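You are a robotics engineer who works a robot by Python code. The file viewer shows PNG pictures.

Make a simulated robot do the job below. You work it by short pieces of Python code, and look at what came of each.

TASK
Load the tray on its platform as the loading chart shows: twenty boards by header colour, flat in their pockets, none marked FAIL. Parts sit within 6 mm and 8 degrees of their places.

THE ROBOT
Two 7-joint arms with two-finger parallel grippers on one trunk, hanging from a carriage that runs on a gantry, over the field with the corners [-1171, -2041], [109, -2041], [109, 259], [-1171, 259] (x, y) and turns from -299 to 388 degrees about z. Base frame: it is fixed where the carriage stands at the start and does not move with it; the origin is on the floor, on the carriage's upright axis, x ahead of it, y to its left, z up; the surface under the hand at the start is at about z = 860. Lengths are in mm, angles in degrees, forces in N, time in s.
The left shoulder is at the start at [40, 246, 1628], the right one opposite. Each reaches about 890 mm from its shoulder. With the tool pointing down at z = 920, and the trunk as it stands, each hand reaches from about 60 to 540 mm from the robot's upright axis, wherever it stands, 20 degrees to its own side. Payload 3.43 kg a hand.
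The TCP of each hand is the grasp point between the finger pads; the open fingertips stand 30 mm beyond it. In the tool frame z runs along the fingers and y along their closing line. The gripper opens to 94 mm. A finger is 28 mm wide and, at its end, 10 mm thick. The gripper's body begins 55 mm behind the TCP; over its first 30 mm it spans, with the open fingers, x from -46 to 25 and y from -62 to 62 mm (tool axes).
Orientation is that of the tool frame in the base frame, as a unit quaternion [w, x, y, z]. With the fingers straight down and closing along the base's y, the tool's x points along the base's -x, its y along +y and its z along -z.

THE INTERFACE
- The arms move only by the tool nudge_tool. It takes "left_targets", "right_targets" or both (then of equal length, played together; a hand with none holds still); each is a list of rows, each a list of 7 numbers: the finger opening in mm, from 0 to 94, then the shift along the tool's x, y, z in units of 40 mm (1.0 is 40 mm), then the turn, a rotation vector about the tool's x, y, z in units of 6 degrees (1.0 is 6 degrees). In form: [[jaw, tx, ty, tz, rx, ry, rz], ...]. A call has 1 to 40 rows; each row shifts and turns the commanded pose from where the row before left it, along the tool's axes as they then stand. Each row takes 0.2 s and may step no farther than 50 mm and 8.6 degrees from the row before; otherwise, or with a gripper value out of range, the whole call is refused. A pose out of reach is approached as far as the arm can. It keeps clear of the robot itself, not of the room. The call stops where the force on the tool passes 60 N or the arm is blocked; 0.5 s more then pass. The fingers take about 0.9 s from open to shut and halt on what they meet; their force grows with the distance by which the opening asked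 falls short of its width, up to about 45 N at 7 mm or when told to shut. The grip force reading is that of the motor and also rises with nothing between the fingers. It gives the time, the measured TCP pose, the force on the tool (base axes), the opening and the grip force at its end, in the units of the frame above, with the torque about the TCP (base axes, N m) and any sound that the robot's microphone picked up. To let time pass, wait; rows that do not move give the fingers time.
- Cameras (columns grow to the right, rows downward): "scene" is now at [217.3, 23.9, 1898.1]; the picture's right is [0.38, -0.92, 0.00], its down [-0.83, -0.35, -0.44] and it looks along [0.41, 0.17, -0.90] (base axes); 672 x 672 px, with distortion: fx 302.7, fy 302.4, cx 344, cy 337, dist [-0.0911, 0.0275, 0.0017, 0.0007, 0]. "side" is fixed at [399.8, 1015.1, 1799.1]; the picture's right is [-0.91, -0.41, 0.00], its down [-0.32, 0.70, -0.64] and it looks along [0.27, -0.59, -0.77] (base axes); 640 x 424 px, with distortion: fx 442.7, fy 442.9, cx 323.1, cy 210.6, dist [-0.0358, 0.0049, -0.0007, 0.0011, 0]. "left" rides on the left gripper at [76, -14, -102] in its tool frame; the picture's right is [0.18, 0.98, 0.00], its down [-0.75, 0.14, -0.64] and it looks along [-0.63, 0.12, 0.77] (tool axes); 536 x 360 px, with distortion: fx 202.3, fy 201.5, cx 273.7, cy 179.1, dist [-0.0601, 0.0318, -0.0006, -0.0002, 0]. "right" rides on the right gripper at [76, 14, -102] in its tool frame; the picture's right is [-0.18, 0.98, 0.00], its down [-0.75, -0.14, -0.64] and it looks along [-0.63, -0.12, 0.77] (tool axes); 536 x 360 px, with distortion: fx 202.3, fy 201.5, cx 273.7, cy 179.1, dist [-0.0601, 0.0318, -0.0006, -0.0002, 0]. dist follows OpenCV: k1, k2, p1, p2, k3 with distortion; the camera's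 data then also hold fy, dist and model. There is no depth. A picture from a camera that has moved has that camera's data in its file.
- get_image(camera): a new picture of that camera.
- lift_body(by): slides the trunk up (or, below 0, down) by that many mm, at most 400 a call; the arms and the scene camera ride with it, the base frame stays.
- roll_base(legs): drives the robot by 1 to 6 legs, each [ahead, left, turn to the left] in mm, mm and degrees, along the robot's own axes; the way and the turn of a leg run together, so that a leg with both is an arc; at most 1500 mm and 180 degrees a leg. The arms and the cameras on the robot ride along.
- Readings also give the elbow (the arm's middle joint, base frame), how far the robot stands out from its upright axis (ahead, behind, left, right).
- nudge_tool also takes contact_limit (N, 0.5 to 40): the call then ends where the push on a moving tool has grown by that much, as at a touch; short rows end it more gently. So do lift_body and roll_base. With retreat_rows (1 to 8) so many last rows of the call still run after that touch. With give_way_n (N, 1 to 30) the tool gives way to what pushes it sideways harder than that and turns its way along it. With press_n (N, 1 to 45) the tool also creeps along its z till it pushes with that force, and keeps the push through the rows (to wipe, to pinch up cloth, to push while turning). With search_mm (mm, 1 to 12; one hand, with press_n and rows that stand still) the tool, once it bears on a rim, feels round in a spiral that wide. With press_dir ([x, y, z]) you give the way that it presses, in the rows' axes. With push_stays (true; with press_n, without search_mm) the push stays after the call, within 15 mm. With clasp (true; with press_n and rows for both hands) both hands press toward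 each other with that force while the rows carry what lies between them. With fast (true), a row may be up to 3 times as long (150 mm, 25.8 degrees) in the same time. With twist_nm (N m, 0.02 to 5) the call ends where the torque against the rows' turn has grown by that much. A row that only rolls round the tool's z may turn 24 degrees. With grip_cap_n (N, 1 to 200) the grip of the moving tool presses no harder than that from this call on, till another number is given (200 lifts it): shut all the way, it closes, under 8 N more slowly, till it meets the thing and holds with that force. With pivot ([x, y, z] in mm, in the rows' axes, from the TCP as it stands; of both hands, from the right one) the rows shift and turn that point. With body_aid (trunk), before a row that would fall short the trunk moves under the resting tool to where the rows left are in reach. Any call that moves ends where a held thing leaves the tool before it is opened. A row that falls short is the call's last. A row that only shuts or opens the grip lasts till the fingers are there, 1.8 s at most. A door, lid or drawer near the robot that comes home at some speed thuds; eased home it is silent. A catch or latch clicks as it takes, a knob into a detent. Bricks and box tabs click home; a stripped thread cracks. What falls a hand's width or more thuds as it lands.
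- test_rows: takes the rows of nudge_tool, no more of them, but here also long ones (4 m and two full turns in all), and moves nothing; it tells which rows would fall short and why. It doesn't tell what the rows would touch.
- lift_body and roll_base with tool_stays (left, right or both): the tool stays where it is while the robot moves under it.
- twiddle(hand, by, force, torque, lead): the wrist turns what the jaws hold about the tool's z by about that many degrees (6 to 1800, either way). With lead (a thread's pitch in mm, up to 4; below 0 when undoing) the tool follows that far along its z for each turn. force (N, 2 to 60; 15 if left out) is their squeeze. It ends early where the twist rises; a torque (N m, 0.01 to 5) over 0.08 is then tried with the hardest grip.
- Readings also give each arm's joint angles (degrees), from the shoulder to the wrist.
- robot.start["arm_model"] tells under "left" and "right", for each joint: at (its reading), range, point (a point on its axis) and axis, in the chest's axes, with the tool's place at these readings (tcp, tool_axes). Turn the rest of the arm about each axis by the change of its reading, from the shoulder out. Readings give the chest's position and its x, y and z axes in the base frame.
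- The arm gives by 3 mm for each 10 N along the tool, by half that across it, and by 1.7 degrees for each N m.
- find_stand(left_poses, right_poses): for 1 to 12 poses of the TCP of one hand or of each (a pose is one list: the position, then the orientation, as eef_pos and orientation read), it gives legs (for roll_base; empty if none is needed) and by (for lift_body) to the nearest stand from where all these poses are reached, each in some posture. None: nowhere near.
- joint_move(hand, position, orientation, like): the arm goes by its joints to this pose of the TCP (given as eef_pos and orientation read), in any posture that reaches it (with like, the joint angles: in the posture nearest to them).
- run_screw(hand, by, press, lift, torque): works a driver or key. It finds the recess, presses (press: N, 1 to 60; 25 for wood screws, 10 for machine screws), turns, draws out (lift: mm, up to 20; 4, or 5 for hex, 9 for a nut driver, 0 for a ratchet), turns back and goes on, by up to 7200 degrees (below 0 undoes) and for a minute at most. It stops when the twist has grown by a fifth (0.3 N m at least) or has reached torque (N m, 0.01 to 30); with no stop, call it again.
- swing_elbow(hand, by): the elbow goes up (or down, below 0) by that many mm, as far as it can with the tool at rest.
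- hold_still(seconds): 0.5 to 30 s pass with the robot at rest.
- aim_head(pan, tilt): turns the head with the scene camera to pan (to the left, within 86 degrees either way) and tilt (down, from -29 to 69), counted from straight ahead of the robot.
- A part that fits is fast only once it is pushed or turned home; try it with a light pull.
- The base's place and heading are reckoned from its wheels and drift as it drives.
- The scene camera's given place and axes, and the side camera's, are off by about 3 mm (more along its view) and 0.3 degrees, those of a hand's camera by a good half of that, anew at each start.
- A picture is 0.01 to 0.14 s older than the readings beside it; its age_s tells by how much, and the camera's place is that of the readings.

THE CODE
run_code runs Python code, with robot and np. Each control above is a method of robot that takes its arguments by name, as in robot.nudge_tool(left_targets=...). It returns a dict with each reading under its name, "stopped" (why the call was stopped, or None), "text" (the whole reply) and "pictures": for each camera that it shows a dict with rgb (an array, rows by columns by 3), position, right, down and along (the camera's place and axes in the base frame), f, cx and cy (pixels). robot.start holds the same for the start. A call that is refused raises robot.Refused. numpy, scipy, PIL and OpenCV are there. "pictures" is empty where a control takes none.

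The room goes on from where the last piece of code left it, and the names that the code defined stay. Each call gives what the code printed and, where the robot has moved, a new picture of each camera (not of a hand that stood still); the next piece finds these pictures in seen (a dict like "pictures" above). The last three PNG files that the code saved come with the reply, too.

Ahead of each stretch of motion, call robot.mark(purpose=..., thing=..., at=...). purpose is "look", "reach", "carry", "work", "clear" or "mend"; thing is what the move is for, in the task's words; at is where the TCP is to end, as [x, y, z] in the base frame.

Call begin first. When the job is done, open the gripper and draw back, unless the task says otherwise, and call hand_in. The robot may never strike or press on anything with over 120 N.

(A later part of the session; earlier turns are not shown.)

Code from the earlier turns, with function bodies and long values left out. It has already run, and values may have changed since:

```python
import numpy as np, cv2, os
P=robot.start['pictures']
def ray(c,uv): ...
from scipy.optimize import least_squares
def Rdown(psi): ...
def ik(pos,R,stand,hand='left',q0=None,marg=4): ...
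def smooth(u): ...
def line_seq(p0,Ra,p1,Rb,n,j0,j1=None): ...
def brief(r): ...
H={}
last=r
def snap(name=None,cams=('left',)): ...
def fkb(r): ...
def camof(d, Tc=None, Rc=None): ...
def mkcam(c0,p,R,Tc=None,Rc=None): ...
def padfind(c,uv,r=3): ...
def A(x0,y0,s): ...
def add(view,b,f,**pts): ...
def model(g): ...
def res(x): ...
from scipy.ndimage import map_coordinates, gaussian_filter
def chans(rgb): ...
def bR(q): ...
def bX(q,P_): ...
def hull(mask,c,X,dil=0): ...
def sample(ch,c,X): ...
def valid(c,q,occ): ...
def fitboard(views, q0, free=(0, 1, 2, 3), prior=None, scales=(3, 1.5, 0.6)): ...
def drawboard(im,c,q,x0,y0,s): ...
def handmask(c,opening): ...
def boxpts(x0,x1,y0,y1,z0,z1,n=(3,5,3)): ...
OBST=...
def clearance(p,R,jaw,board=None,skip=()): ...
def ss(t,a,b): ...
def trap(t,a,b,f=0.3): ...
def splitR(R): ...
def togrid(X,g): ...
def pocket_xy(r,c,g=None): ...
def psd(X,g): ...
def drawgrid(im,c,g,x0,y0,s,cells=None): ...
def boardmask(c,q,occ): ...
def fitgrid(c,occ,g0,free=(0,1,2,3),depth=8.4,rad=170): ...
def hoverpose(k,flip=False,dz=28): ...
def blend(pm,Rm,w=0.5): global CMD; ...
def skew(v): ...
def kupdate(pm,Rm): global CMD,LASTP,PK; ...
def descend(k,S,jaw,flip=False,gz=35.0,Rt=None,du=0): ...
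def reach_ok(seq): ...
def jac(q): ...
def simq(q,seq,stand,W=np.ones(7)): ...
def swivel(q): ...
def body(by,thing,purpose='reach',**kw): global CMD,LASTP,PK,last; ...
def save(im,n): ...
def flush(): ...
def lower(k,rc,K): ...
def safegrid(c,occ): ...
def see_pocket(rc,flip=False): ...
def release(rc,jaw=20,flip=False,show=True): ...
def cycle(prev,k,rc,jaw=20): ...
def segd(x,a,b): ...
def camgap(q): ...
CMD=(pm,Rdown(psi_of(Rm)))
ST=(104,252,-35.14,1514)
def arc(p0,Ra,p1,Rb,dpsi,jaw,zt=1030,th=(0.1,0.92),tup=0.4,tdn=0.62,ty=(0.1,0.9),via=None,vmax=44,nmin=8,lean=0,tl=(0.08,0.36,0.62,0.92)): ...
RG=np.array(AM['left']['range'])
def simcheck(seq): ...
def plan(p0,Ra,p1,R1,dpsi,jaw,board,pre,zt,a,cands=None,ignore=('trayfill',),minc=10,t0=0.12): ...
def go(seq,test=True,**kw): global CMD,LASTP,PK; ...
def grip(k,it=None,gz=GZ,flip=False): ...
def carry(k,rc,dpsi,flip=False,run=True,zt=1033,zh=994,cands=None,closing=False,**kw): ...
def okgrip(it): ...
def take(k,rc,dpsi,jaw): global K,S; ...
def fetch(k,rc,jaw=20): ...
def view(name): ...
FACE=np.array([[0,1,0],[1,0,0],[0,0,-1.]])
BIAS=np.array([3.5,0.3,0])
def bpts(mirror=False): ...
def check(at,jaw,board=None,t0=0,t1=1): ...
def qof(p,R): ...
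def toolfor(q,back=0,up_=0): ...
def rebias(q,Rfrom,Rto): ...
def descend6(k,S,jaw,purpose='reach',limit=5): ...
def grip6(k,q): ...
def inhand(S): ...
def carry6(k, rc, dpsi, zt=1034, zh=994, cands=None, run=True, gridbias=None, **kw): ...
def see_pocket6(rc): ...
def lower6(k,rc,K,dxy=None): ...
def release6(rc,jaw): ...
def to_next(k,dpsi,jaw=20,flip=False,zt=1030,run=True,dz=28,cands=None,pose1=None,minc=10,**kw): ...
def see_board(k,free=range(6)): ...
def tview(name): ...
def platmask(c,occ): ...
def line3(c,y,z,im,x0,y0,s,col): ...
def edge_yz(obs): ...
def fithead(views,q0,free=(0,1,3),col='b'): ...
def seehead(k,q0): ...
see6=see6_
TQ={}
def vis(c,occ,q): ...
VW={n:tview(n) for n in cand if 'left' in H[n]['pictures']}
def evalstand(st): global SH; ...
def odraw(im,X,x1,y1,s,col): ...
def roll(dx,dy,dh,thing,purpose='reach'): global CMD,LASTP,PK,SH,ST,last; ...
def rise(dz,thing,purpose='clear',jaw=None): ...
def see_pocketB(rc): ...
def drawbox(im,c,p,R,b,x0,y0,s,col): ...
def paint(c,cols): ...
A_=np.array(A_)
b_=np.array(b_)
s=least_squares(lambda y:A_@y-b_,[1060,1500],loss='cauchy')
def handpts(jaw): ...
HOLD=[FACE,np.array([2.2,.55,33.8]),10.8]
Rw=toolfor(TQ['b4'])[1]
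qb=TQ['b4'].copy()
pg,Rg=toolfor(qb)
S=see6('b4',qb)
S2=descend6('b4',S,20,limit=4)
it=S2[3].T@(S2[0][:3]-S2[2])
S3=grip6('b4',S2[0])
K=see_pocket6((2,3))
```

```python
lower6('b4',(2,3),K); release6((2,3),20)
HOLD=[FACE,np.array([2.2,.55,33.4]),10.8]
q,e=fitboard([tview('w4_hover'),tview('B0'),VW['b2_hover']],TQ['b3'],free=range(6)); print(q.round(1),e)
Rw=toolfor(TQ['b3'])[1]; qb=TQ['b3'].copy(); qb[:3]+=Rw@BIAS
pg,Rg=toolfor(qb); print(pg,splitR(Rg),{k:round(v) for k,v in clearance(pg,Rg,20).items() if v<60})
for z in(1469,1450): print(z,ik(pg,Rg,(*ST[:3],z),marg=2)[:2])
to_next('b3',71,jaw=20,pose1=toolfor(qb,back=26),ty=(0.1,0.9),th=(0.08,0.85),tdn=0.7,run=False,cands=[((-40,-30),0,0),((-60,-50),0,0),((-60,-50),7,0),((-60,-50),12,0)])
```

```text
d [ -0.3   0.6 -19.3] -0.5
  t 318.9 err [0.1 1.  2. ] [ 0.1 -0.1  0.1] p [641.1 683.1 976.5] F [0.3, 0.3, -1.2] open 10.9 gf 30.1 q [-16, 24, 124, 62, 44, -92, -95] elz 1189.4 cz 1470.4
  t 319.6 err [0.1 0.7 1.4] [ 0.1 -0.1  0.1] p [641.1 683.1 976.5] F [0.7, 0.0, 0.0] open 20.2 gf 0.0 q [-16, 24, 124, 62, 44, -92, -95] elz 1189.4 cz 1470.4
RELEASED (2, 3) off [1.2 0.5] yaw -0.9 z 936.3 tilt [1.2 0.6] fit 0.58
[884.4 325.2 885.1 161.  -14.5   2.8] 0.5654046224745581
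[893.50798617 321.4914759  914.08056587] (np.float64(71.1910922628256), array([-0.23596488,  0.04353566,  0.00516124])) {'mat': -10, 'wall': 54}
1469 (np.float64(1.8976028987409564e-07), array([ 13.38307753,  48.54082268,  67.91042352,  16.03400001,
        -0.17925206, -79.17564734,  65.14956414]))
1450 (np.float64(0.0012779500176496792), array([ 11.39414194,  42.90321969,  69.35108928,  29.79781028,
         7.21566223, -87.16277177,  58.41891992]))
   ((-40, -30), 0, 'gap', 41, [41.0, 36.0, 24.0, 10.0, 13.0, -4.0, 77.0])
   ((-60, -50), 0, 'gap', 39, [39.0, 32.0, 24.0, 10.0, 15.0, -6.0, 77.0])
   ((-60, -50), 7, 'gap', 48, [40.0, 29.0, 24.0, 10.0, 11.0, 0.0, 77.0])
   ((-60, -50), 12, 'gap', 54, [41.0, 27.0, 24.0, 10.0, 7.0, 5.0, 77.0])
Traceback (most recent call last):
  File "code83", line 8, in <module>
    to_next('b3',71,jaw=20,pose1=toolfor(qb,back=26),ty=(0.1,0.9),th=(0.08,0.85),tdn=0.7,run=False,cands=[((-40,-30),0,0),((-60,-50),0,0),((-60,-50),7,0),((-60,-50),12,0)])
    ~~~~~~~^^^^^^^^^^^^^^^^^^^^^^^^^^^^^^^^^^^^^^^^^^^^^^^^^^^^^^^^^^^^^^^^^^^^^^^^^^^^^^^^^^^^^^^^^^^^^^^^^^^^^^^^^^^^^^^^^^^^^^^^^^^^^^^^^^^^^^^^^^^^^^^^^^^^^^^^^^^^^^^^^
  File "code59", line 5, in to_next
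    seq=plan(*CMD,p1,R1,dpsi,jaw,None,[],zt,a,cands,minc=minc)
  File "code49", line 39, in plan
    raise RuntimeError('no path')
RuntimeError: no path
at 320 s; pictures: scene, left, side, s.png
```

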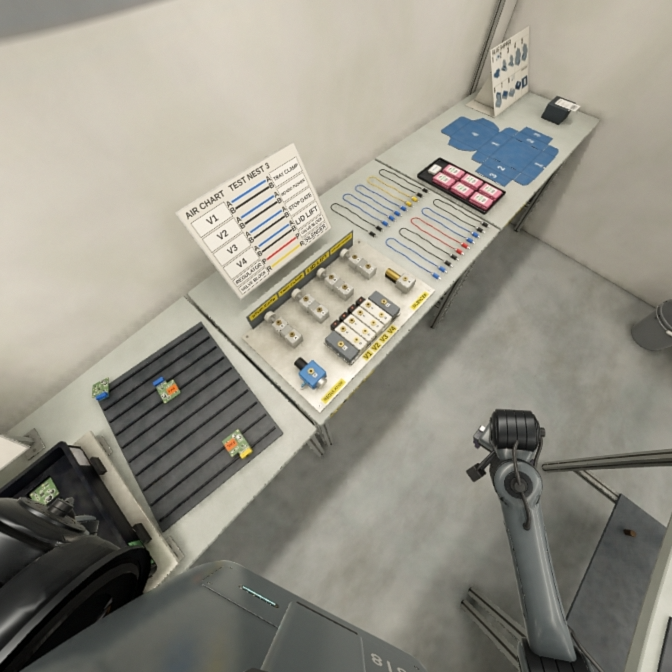

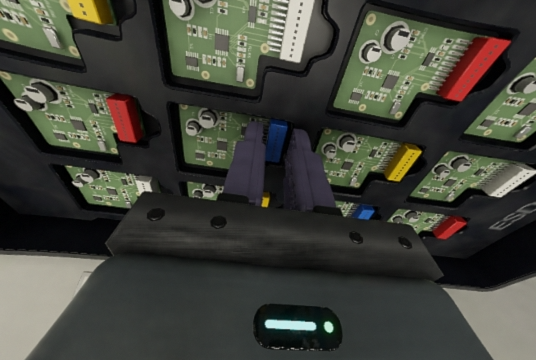

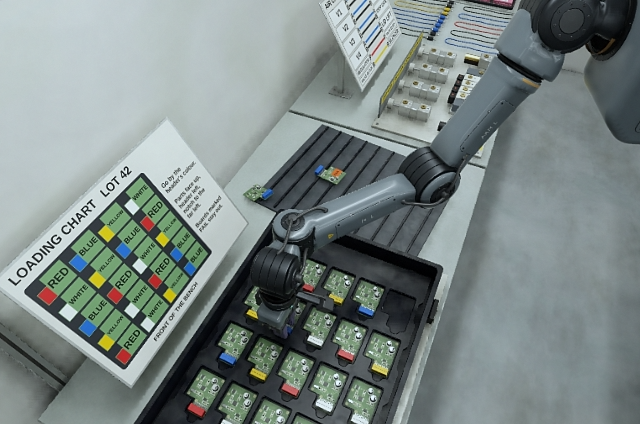

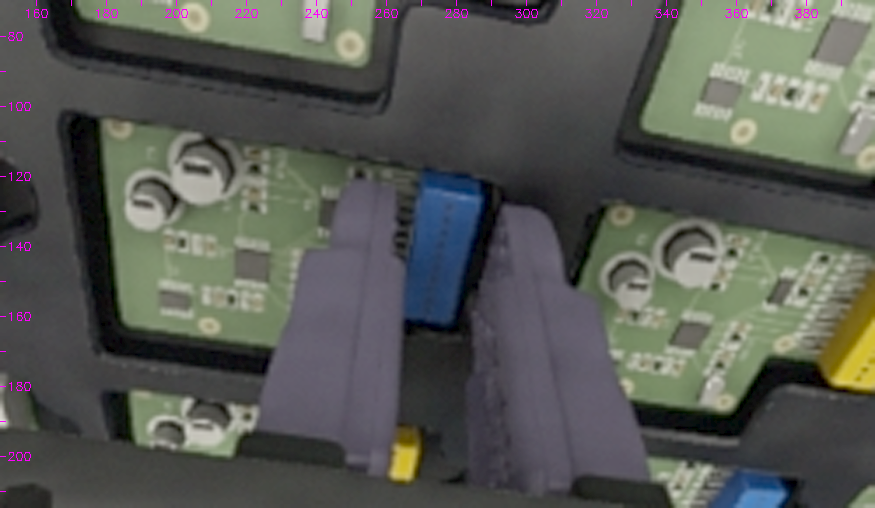

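```python
def simfrom(q0,seq,st):
    Q=np.array([q_ for q_,_ in simq(q0,seq,st)]); return Q,int(min(camgap(q_)[0] for q_ in Q)),np.minimum(Q-RG[:,0],RG[:,1]-Q).min(0).round().astype(int).tolist()
st1=(*ST[:3],1530)
for via,lean in(((-40,-30),7),((-40,-30),12),((-40,-30),17),((0,0),12)):
    seq,at=arc(CMD[0]+[0,0,60],CMD[1],*toolfor(qb,back=26,up_=80),71,20,zt=1032,th=(0,0.95),ty=(0.0,0.95),tup=0.3,tdn=0.7,vmax=47,via=via,lean=lean,tl=(0.0,0.3,0.55,0.98))
    Q,g,mj=simfrom(last['left_joint angles'],seq,st1); print(via,lean,len(seq),g,mj,Q[-1].round(),check(at,20))
    if lean==12 and via!=(0,0): qend=Q[-1]
Q,g,mj=simfrom(qend,[(0,pg,Rg)]*2,(*ST[:3],1450)); qg=Q[-1]; print('grasp',qg.round())
for via,lean in(((0,-30),0),((0,-30),8),((30,0),12)):
    seq,at=arc(pg+[0,0,105],Rg,np.r_[pocket_xy(5,4)+[2,0],994],Rdown(0),-71,0,zt=1036,th=(0.02,0.95),ty=(0.0,0.8),tup=0.25,tdn=0.72,vmax=47,via=via,lean=lean)
    Q,g,mj=simfrom(qg,seq+[(0,np.r_[pocket_xy(5,4)+[2,0],974],Rdown(0))],(*ST[:3],1555)); print(via,lean,len(seq),g,mj,Q[-1].round(),check(at,11,False))
```

```text
(-40, -30) 7 15 73 [51, 36, 25, 9, -9, 16, 78] [ 25.  53.  66.  11.  42. -77.  26.] {'wallR': (19, 0.53), 'wallF': (20, 0.54)}
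(-40, -30) 12 15 106 [51, 36, 24, 4, -6, 24, 78] [ 27.  55.  66.   6.  41. -75.  26.] {'wallR': (18, 0.51), 'wallF': (20, 0.54)}
(-40, -30) 17 15 107 [51, 36, 24, 0, 2, 25, 77] [ 27.  55.  66.   5.  41. -74.  27.] {'wallR': (18, 0.51), 'wallF': (19, 0.54)}
(0, 0) 12 15 107 [51, 43, 24, 1, 3, 25, 78] [ 27.  55.  66.   5.  41. -74.  27.] {'wallR': (24, 0.59), 'wallF': (18, 0.47), 'chartlo': (5, 0.53), 'charthi': (28, 0.56)}
grasp [ 23.  52.  67.   8.  32. -75.  35.]
(0, -30) 0 19 108 [66, 36, -4, 3, -31, 36, -16] [   4.   15.  151.   83.   78.  -74. -158.] {'wallR': (18, 0.58), 'wallN': (20, 0.95), 'trayfill': (6, 1.0)}
(0, -30) 8 19 108 [59, 14, 3, 3, -13, 17, 26] [   3.    9.  144.   85.   72.  -80. -146.] {'wallR': (11, 0.64), 'wallN': (20, 0.95), 'trayfill': (6, 1.0)}
(30, 0) 12 19 108 [68, 15, 7, 4, 5, 22, 59] [   4.   -0.  140.   90.   43.  -86. -113.] {'wallR': (8, 0.61), 'wallN': (20, 0.95), 'wallF': (23, 0.37), 'trayfill': (6, 1.0)}
at 320 s; pictures: none, as the robot has not moved
```

```python
def simcheck(seq):
    st=(*ST[:3],last['chest position'][2]); o=simq(last['left_joint angles'],seq,st); Q=np.array([q_ for q_,_ in o])
    g=np.array([camgap(q_)[0] for q_ in Q]); mj=np.minimum(Q-RG[:,0],RG[:,1]-Q).min(0); mj[4]=max(mj[4],2)
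    return g,mj,Q
body(60,'board in row 2 column 3','clear')
to_next('b3',71,jaw=20,pose1=toolfor(qb,back=26,up_=105),zt=1038,th=(0,0.95),ty=(0.0,0.95),tup=0.3,tdn=0.7,tl=(0.0,0.3,0.55,0.98),cands=[((-40,-30),12,0),((-40,-30),16,0),((-40,-30),8,0),((-60,-50),14,0)])
body(-105,'board with blue header')
S=see6('b3',qb)
```

```text
t 320.9 stop None p [ 640.7  682.2 1035.6] psi -0.46 zaxis [ 0.002  0.002 -1.   ] F [0.0, -0.2, 0.2] open 20.2 gf 0.0 q [-16.5, 24.3, 123.5, 62.1, 43.9, -91.6, -94.5] el [463.5, 388.4, 1247.7] chest [101.8, 190.3, 1529.3]
PATH 15 (-40, -30) 12 gap 101 end [31, 56, 65, 6, 54, -74, 14] {'wallR': (24, 0.51), 'wallF': (26, 0.55)}
  t 324.5 err [-0.1 -0.1  0.9] [ 0.2  0.  -0.1] p [ 899.5  320.5 1045.2] F [-0.3, 0.4, -0.2] open 20.2 gf 0.2 q [21, 48, 61, 24, 50, -88, 20] elz 1346.2 cz 1529.0
t 326.4 stop None p [900.  321.6 941.7] psi 71.18 zaxis [-0.234  0.038 -0.971] F [-0.1, 0.2, 0.0] open 20.2 gf 0.1 q [21.5, 48.5, 61.3, 23.0, 50.0, -87.6, 19.7] el [629.7, 244.2, 1241.4] chest [100.8, 189.8, 1425.2]
SEEN b3 [885.2 320.8 881.7 162.  -14.3   2.5] moved [ 0.7  0.1 -0.2  0.8 -0.8  0. ] fit 0.31 in tool [ 2.6 -0.5 61.6]
at 326 s; pictures: scene, right, left, side, s.png
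```

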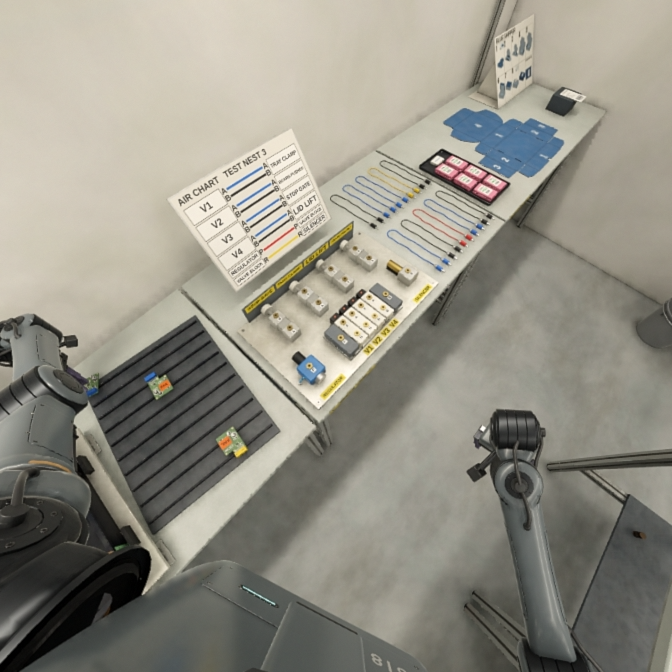

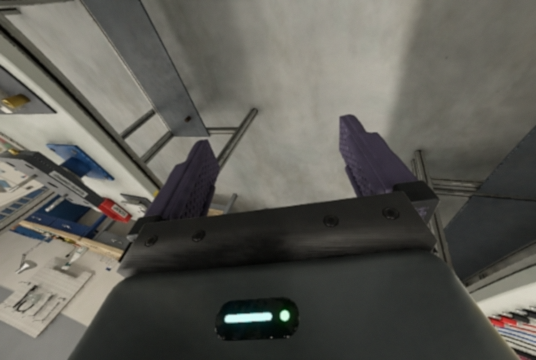

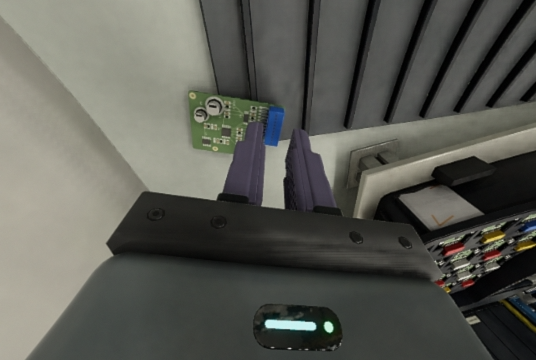

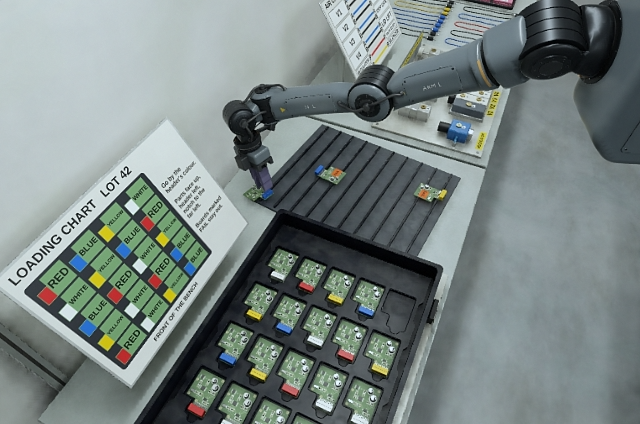

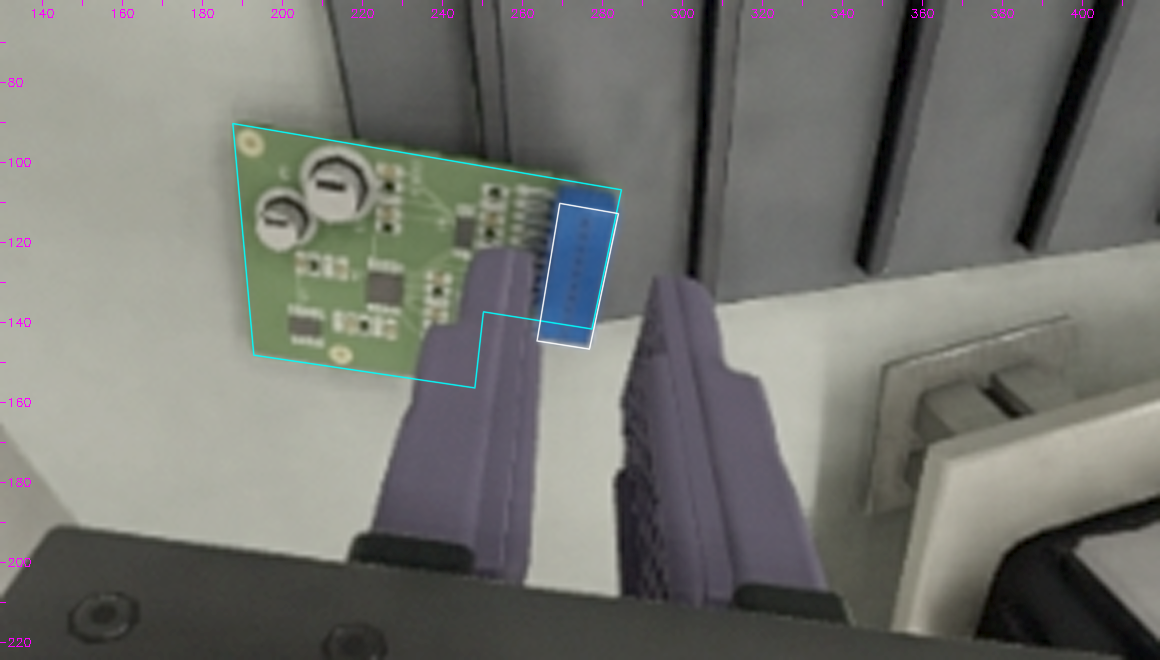

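```python
HOLD[1]=np.array([2.2,.55,33.0])
S2=descend6('b3',S,20,limit=4)
it=S2[3].T@(S2[0][:3]-S2[2]); assert np.abs(it-HOLD[1]).max()<2.6 and last['stopped'] is None
S3=grip6('b3',S2[0])
HOLD[1]=S3[3].T@(S3[0][:3]-S3[2]); assert HOLD[1][2]<36
body(112,'board with blue header, row 5 column 4','carry')
S4=see6('b3_up',qof(CMD[0]+CMD[1]@HOLD[1],CMD[1]@HOLD[0]))
R1=Rdown(0); p1=np.r_[pocket_xy(5,4),994-33.6]-R1@HOLD[1]
for via,lean in(((0,-30),0),((0,-30),8),((30,-20),10),((40,-20),0)):
    seq,at=arc(*CMD,p1,R1,-72,0,zt=1040,th=(0.02,0.95),ty=(0.0,0.8),tup=0.25,tdn=0.72,vmax=47,via=via,lean=lean)
    full=seq+[(0,p1-[0,0,21],R1)]; g,mj,Q=simcheck(full)
    print(via,lean,len(seq),int(g.min()),mj.round(),Q[-1].round(),check(at,11,False),reach_ok(full)[1][:150])
```

```text
t 328.1 err [-0.7  0.2 -2.2] [ 0.  -0.  -0.2] p [893.7 321.7 911.3] F [-0.1, -0.4, -0.6] open 20.2 gf 0.0 q [22, 49, 65, 17, 41, -82, 28] elz 1248.7 cz 1425.2
SEEN b3_dn [885.4 320.5 880.7 162.2 -13.9   2.1] moved [ 0.2 -0.3 -1.   0.2  0.4 -0.4] fit 0.39 in tool [ 2.5 -0.1 32. ]
  t 329.3 err [-0.1 -0.2 -1.2] [0.  0.  0.2] p [894.1 321.4 911.4] F [0.3, 0.1, 0.1] open 10.9 gf 30.3 q [22, 49, 65, 17, 40, -82, 29] elz 1243.6 cz 1425.2
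SEEN b3_gr [885.8 320.6 881.4 162.4 -14.    2.1] moved [ 0.5  0.1  0.8  0.2 -0.1 -0. ] fit 0.4 in tool [ 1.7  0.2 31.9]
rel rot [ 0.3 -0.3 -0.3]
t 331.3 stop None p [ 895.3  321.5 1023.7] psi 72.18 zaxis [-0.249  0.035 -0.968] F [-0.2, 1.0, -0.2] open 10.9 gf 30.0 q [21.7, 49.2, 64.8, 17.6, 41.1, -82.5, 28.0] el [633.7, 247.1, 1356.4] chest [101.1, 189.2, 1535.8]
SEEN b3_up [886.7 321.5 993.7 162.4 -14.2   1.8] moved [ 0.7  0.3  0.8  0.4  0.1 -0.8] fit 0.42 in tool [ 1.7  0.2 31.9]
(0, -30) 0 19 51 [43. 10. 11. 18. 10.  4. 36.] [   0.    2.  136.   89.   71.  -88. -136.] {'wallR': (23, 0.53), 'wallN': (20, 0.95), 'trayfill': (6, 1.0)} every row is in reach
(0, -30) 8 19 65 [49.  9. 10. 18. 10. 14. 55.] [   3.   -2.  137.   92.   51.  -89. -117.] {'wallR': (16, 0.64), 'wallN': (20, 0.95), 'trayfill': (6, 1.0)} every row is in reach
(30, -20) 10 20 73 [55. 10.  8. 17. 15. 18. 67.] [   4.   -3.  139.   94.   36.  -89. -105.] {'wallR': (15, 0.66), 'wallN': (20, 0.95), 'trayfill': (6, 1.0)} every row is in reach
(40, -20) 0 21 58 [49. 12. 11. 17. 16.  8. 51.] [   2.   -1.  136.   92.   54.  -89. -121.] {'wallR': (22, 0.54), 'wallN': (20, 0.95), 'wallF': (24, 0.44), 'trayfill': (6, 1.0)} every row is in reach
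at 331 s; pictures: scene, right, left, side, s.png
```

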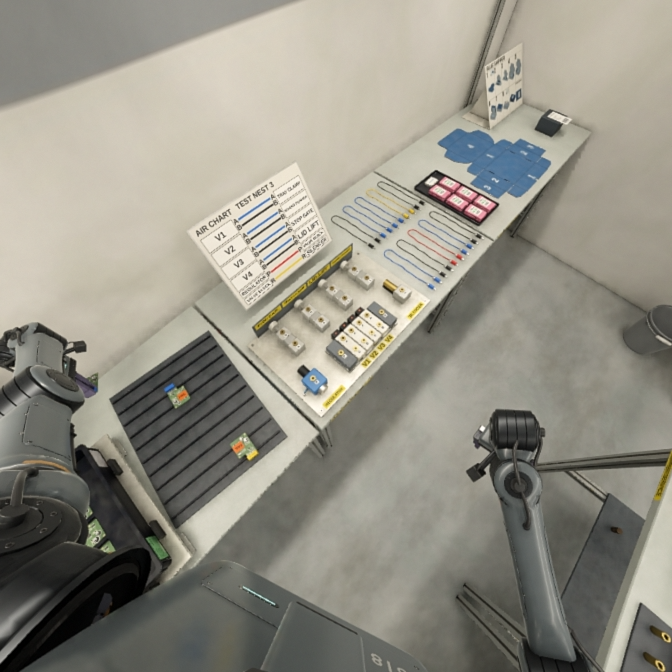

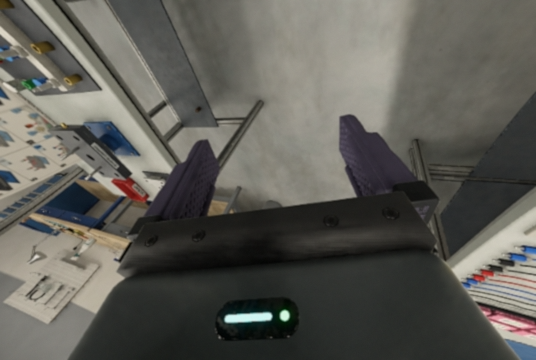

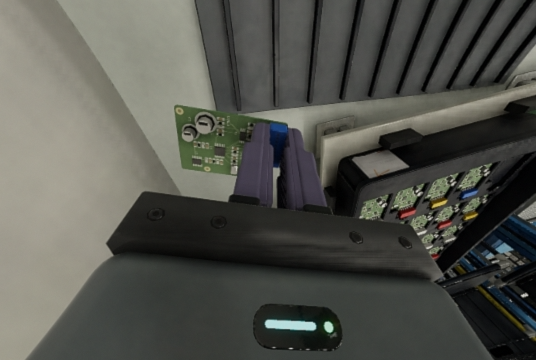

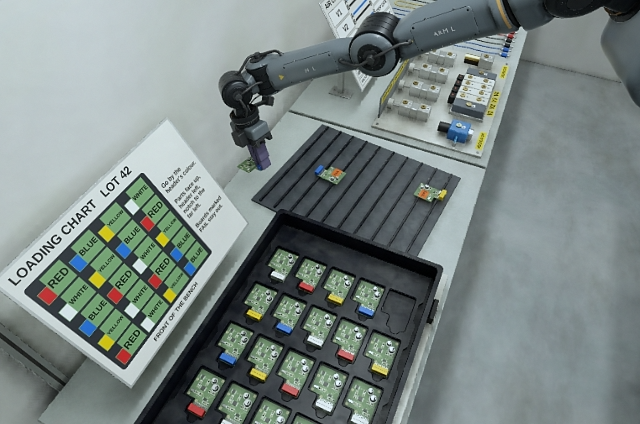

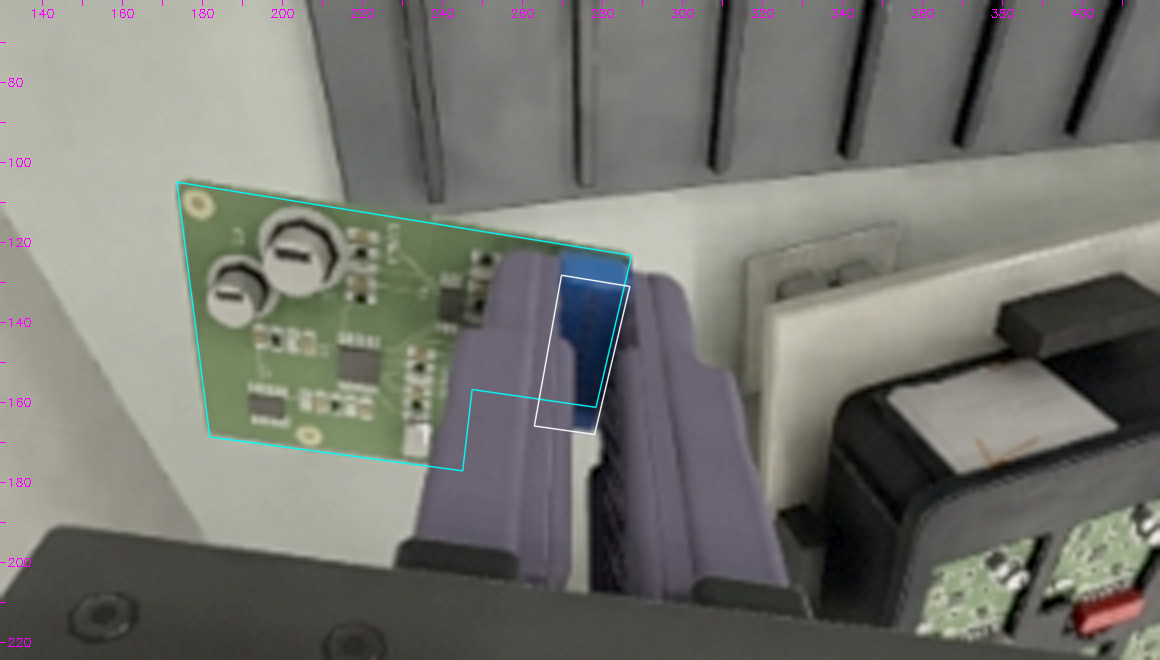

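```python
carry6('b3',(5,4),-72,zt=1043,th=(0.02,0.95),ty=(0.0,0.8),tup=0.25,tdn=0.72,cands=[((30,-20),10,0),((30,-20),12,3)])
K=see_pocket6((5,4))
```

```text
PATH 20 (30, -20) 10 gap 72 end [2, -5, 136, 98, 40, -93, -106] {'wallR': (18, 0.66), 'wallN': (20, 0.96), 'trayfill': (6, 1.0)}
  t 335.7 err [ 0.9 -0.4  0.3] [-0.1  0.  -0.1] p [432.2 575.8 992.6] F [-0.3, 0.4, 0.1] open 10.9 gf 29.8 q [2, -5, 136, 98, 40, -93, -106] elz 1195.9 cz 1537.0
HELD [429.9 575.3 962.3  90.2   0.1  -0. ] [430.5 575.2 960.7  90.1   1.   -0.5] in tool [ 1.9  0.4 30.8] fit 0.54 0.54 | prior [709.8 894.3 944.3  -0. ] grid [709.  893.7 944.3  -0. ] 0.99 3048 | off [ 1.  -0.5]
at 336 s; pictures: scene, left, side, s.png
```

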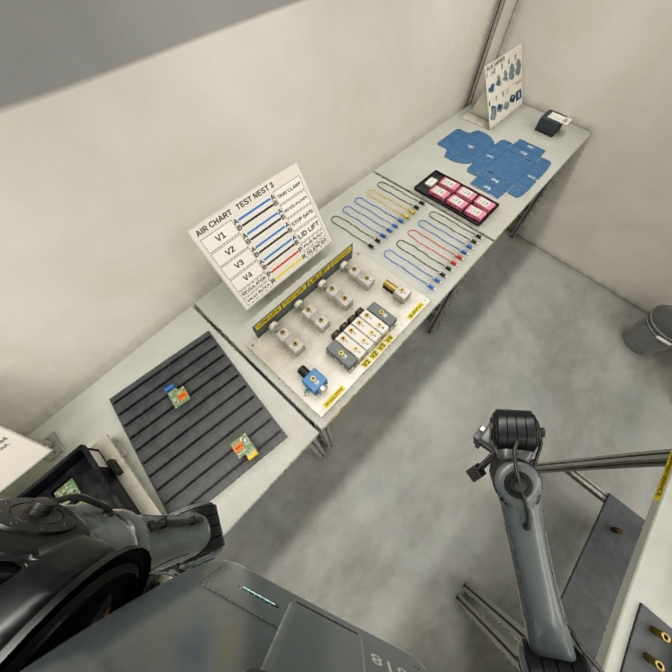

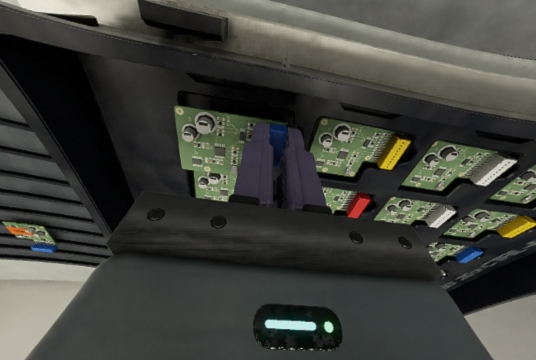

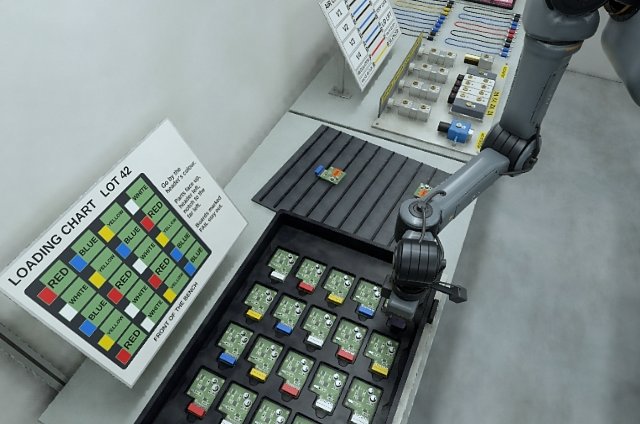

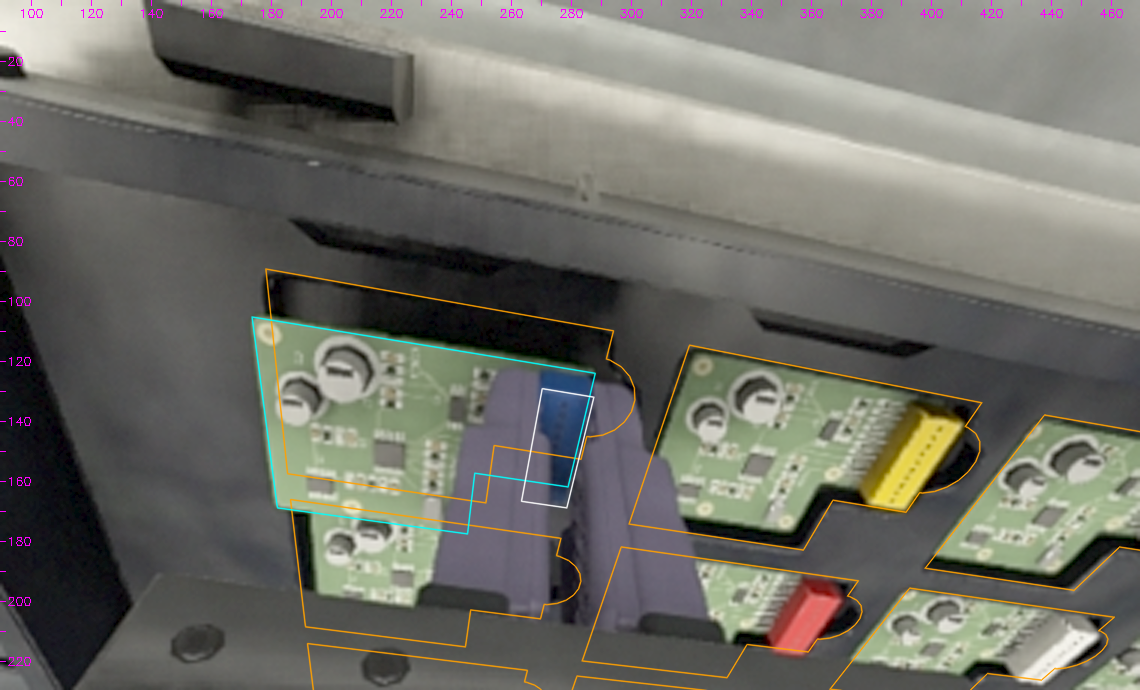

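```python
lower6('b3',(5,4),K); release6((5,4),20)
```

```text
d [ -1.    0.1 -18.7] -0.3
  t 337.1 err [-0.5  0.1 -0.3] [-0.1 -0.   0.2] p [430.1 576.3 973.4] F [0.5, -0.6, -0.2] open 10.9 gf 29.7 q [4, -3, 138, 94, 39, -90, -108] elz 1197.7 cz 1537.0
  t 337.9 err [-0.4  0.2 -0.2] [-0.1 -0.   0.2] p [430.1 576.4 973.4] F [-1.6, -0.7, 0.4] open 20.1 gf 0.1 q [4, -3, 138, 94, 39, -90, -108] elz 1197.2 cz 1537.0
RELEASED (5, 4) off [ 0.3 -0.1] yaw -0.5 z 936.2 tilt [ 1.6 -0.1] fit 0.65
at 338 s; pictures: scene, left, side, s.png
```

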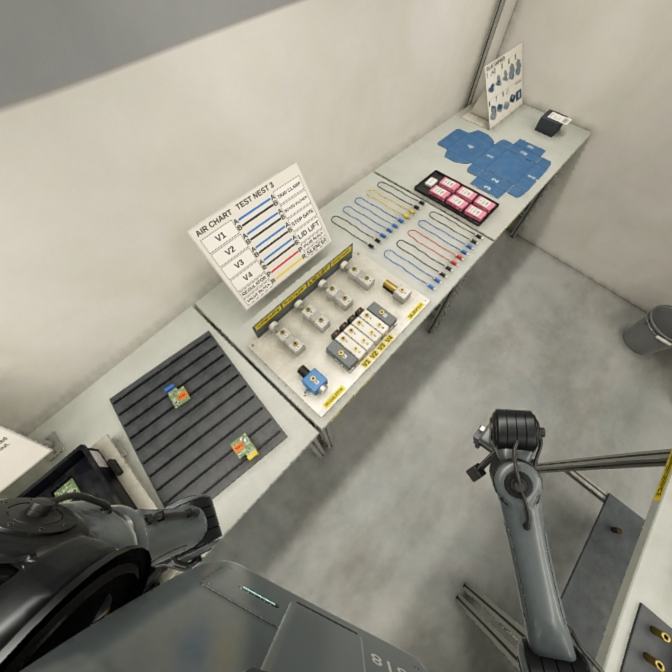

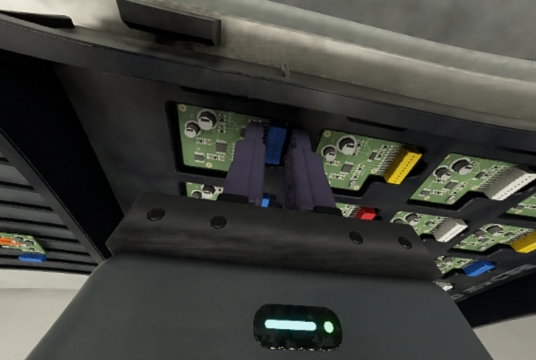

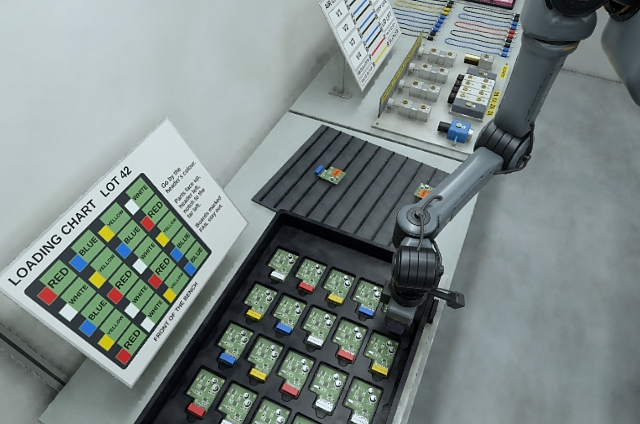

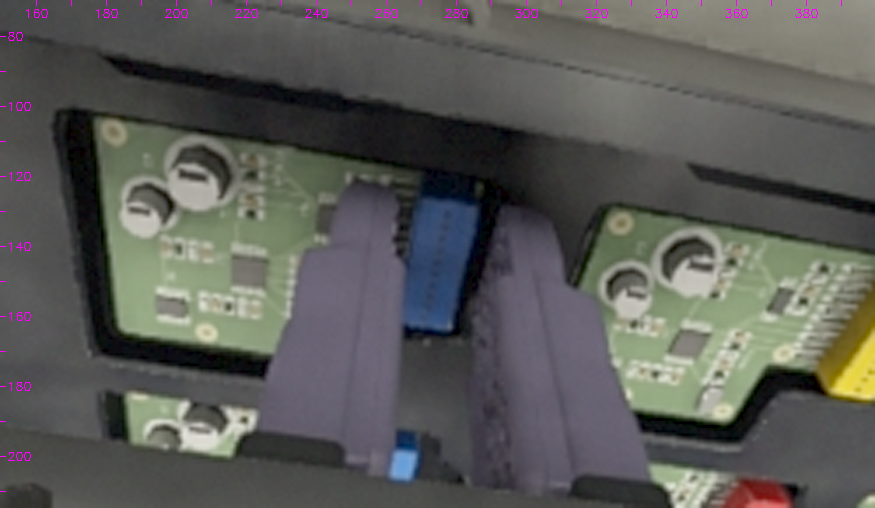

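```python
print(CMD)
s=line_seq(CMD[0],CMD[1],CMD[0]+np.array([0,0,60.]),CMD[1],3,20)
print(s[0])
```

```text
(array([430.38369829, 576.25055079, 973.56373732]), array([[-0.99998813,  0.00487255, -0.00002561],
       [ 0.00487255,  0.99998811, -0.00021667],
       [ 0.00002456, -0.00021679, -0.99999998]]))
(20, array([430.38369829, 576.25055079, 989.11929287]), array([[-0.99998813,  0.00487255, -0.00002561],
       [ 0.00487255,  0.99998811, -0.00021667],
       [ 0.00002456, -0.00021679, -0.99999998]]))
at 338 s; pictures: none, as the robot has not moved
```

```python
p0,R0=CMD[0].copy(),CMD[1].copy()
pe=p0+np.array([-90,-170,150.])
ctrl=[p0,p0+[0,0,110.],p0+[0,0,150.],pe]
def bez(t): return (1-t)**3*ctrl[0]+3*(1-t)**2*t*ctrl[1]+3*(1-t)*t*t*ctrl[2]+t**3*ctrl[3]
ts=np.linspace(0,1,400); pts=np.array([bez(t) for t in ts]); L=np.r_[0,np.cumsum(np.linalg.norm(np.diff(pts,axis=0),axis=1))]
n=11; seq=[]
for k in range(1,n+1):
    s=smooth(k/n)*L[-1]; p=np.array([np.interp(s,L,pts[:,i]) for i in range(3)])
    seq.append((20 if p[2]<p0[2]+75 else 80,p,R0))
for j,p,_ in seq: print(j,np.round(p))
ok,t=reach_ok(seq); print(ok,t)
if ok:
    robot.mark(purpose='clear',thing='loaded tray',at=[float(v) for v in pe])
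    r=go(seq)
```

```text
20 [430. 576. 980.]
20 [430. 576. 999.]
20 [ 430.  575. 1028.]
80 [ 427.  570. 1062.]
80 [ 417.  551. 1094.]
80 [ 400.  519. 1112.]
80 [ 382.  485. 1119.]
80 [ 366.  454. 1122.]
80 [ 352.  429. 1123.]
80 [ 344.  412. 1124.]
80 [ 340.  406. 1124.]
False left hand would fall short: row 7, 8, 9, 10, 11 (row 7: the arm would meet the robot's body; short by 25.0 mm and 0.0 degrees; another posture of the arm reaches the last pose; with body_aid the robot looks for a place from which the rows are in reach)
at 338 s; pictures: scene, side
```

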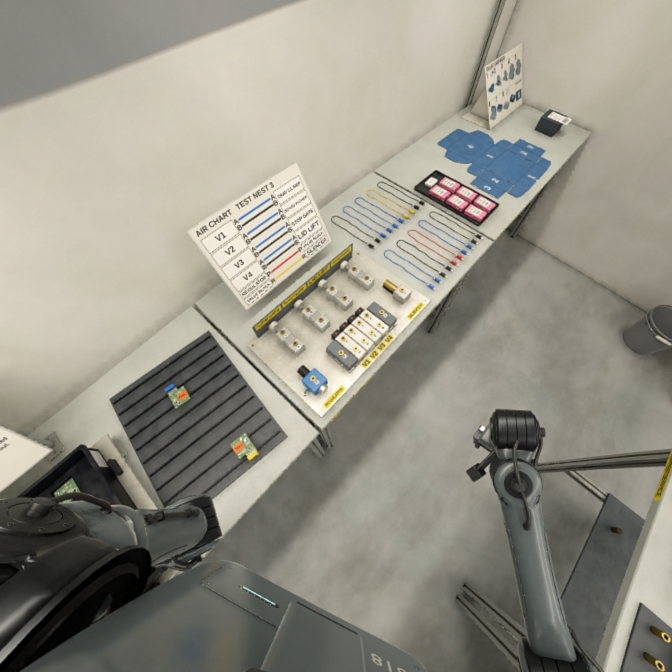

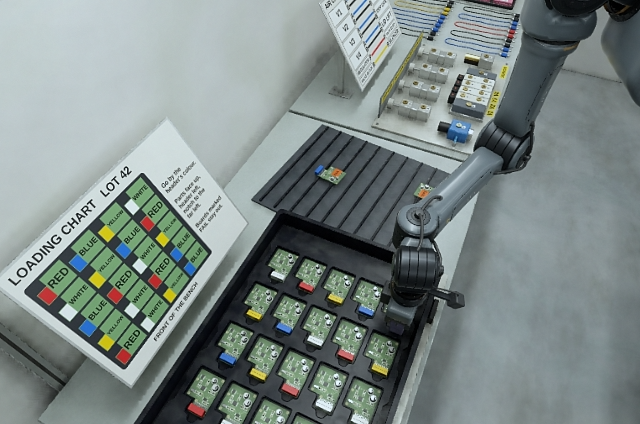

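```python
def mkseq(d,n=9):
    pe=p0+np.array(d,float)
    c=[p0,p0+[0,0,d[2]*0.75],p0+[0,0,d[2]],pe]
    ts=np.linspace(0,1,400)[:,None]
    pts=(1-ts)**3*c[0]+3*(1-ts)**2*ts*c[1]+3*(1-ts)*ts*ts*c[2]+ts**3*c[3]
    L=np.r_[0,np.cumsum(np.linalg.norm(np.diff(pts,axis=0),axis=1))]
    out=[]
    for k in range(1,n+1):
        s=smooth(k/n)*L[-1]; p=np.array([np.interp(s,L,pts[:,i]) for i in range(3)])
        out.append((20 if p[2]<p0[2]+75 else 80,p,R0))
    return out
for d in ([-110,0,140],[-130,30,140],[-100,-40,140],[-120,0,120],[0,0,150]):
    print(d,reach_ok(mkseq(d)))
```

```text
[-110, 0, 140] (False, "left hand would fall short: row 8, 9 (row 8: the arm would meet the robot's body; short by 18.0 mm and 0.0 degrees; another posture of the arm reaches the last pose; with body_aid the robot looks for a place from which the rows are in reach)")
[-130, 30, 140] (False, "left hand would fall short: row 8, 9 (row 8: the arm would meet the robot's body; short by 20.0 mm and 0.0 degrees; another posture of the arm reaches the last pose; with body_aid the robot looks for a place from which the rows are in reach)")
[-100, -40, 140] (False, "left hand would fall short: row 7, 8, 9 (row 7: the arm would meet the robot's body; short by 9.0 mm and 0.0 degrees; another posture of the arm reaches the last pose; with body_aid the robot looks for a place from which the rows are in reach)")
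[-120, 0, 120] (False, "left hand would fall short: row 7, 8, 9 (row 7: the arm would meet the robot's body; short by 4.0 mm and 0.0 degrees; another posture of the arm reaches the last pose; with body_aid the robot looks for a place from which the rows are in reach)")
[0, 0, 150] (True, 'every row is in reach')
at 338 s; pictures: scene, side
```

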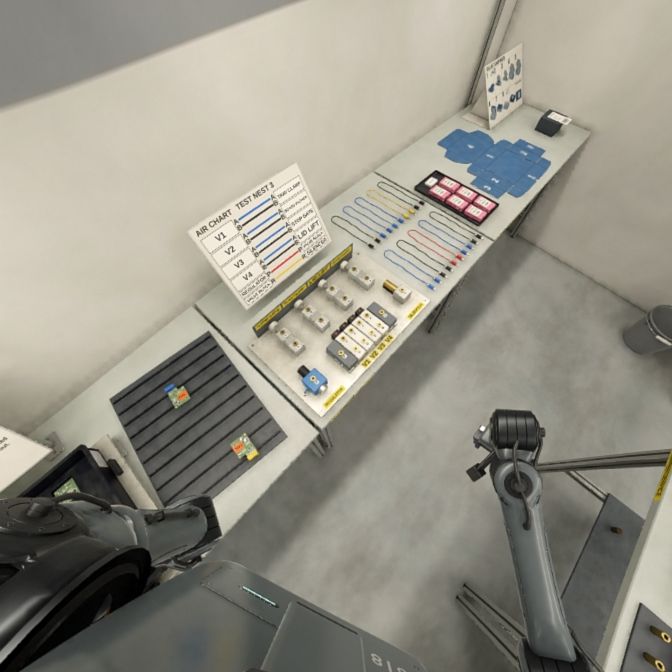

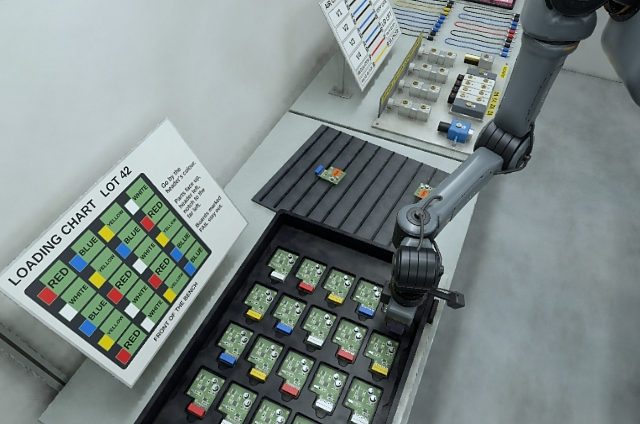

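```python
seq=mkseq([0,0,150],7)
robot.mark(purpose='clear',thing='loaded tray',at=[float(v) for v in seq[-1][1]])
r=go(seq)
print(r['text'][:900])
im=robot.get_image(camera='left')['pictures']['left']['rgb']
from PIL import Image
Image.fromarray(im).resize((1608,1080),Image.LANCZOS).save('hand.png')
```

```text
t 339.8 err [ 0.7  2.3 -0.4] [-0.1  0.1 -0.1] p [ 431.1  578.6 1123.2] F [0.2, -0.5, -0.9] open 80.3 gf 0.1 q [-6, -11, 132, 117, 28, -115, -88] elz 1202.5 cz 1537.2
clock: 339.8
left_eef_pos: [431.1, 578.6, 1123.2]
left_orientation: [-0.001, 0.003, 1.0, -0.001]
left_ft_force: [0.2, -0.5, -0.9]
left_torque: [0.0, 0.01, -0.02]
left_opening: 80.3
left_grip_force: 0.1
left_joint angles: [-5.7, -10.9, 132.5, 116.7, 27.7, -115.3, -88.1]
left_elbow: [288.5, 273.4, 1202.5]
right_eef_pos: [-25.1, -281.7, 1108.4]
right_orientation: [-0.076, 0.696, 0.697, -0.156]
right_ft_force: [-0.5, 0.4, -1.0]
right_torque: [0.01, -0.02, -0.02]
right_opening: 94.1
right_grip_force: 0.0
right_joint angles: [2.2, 23.4, -22.9, 112.6, 10.0, -113.8, 32.7]
right_elbow: [-220.1, -12.2, 1222.1]
left joints allow a turn about the tool's z of: [90.0, -30.0]
trunk travel left (down, up): [-689.0, 92.0]
robot x, y, heading: [105.1, 189.9, -70.1]
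stands out: [450.0, 310.0, 494.0, 445.0]
chest position: [101.9, 189.4, 1537.2]
chest axes: [[0.3411, -0.94, -0.0002], [0.94, 0.3411, -0.0002]
at 340 s; pictures: scene, left, side, hand.png
```

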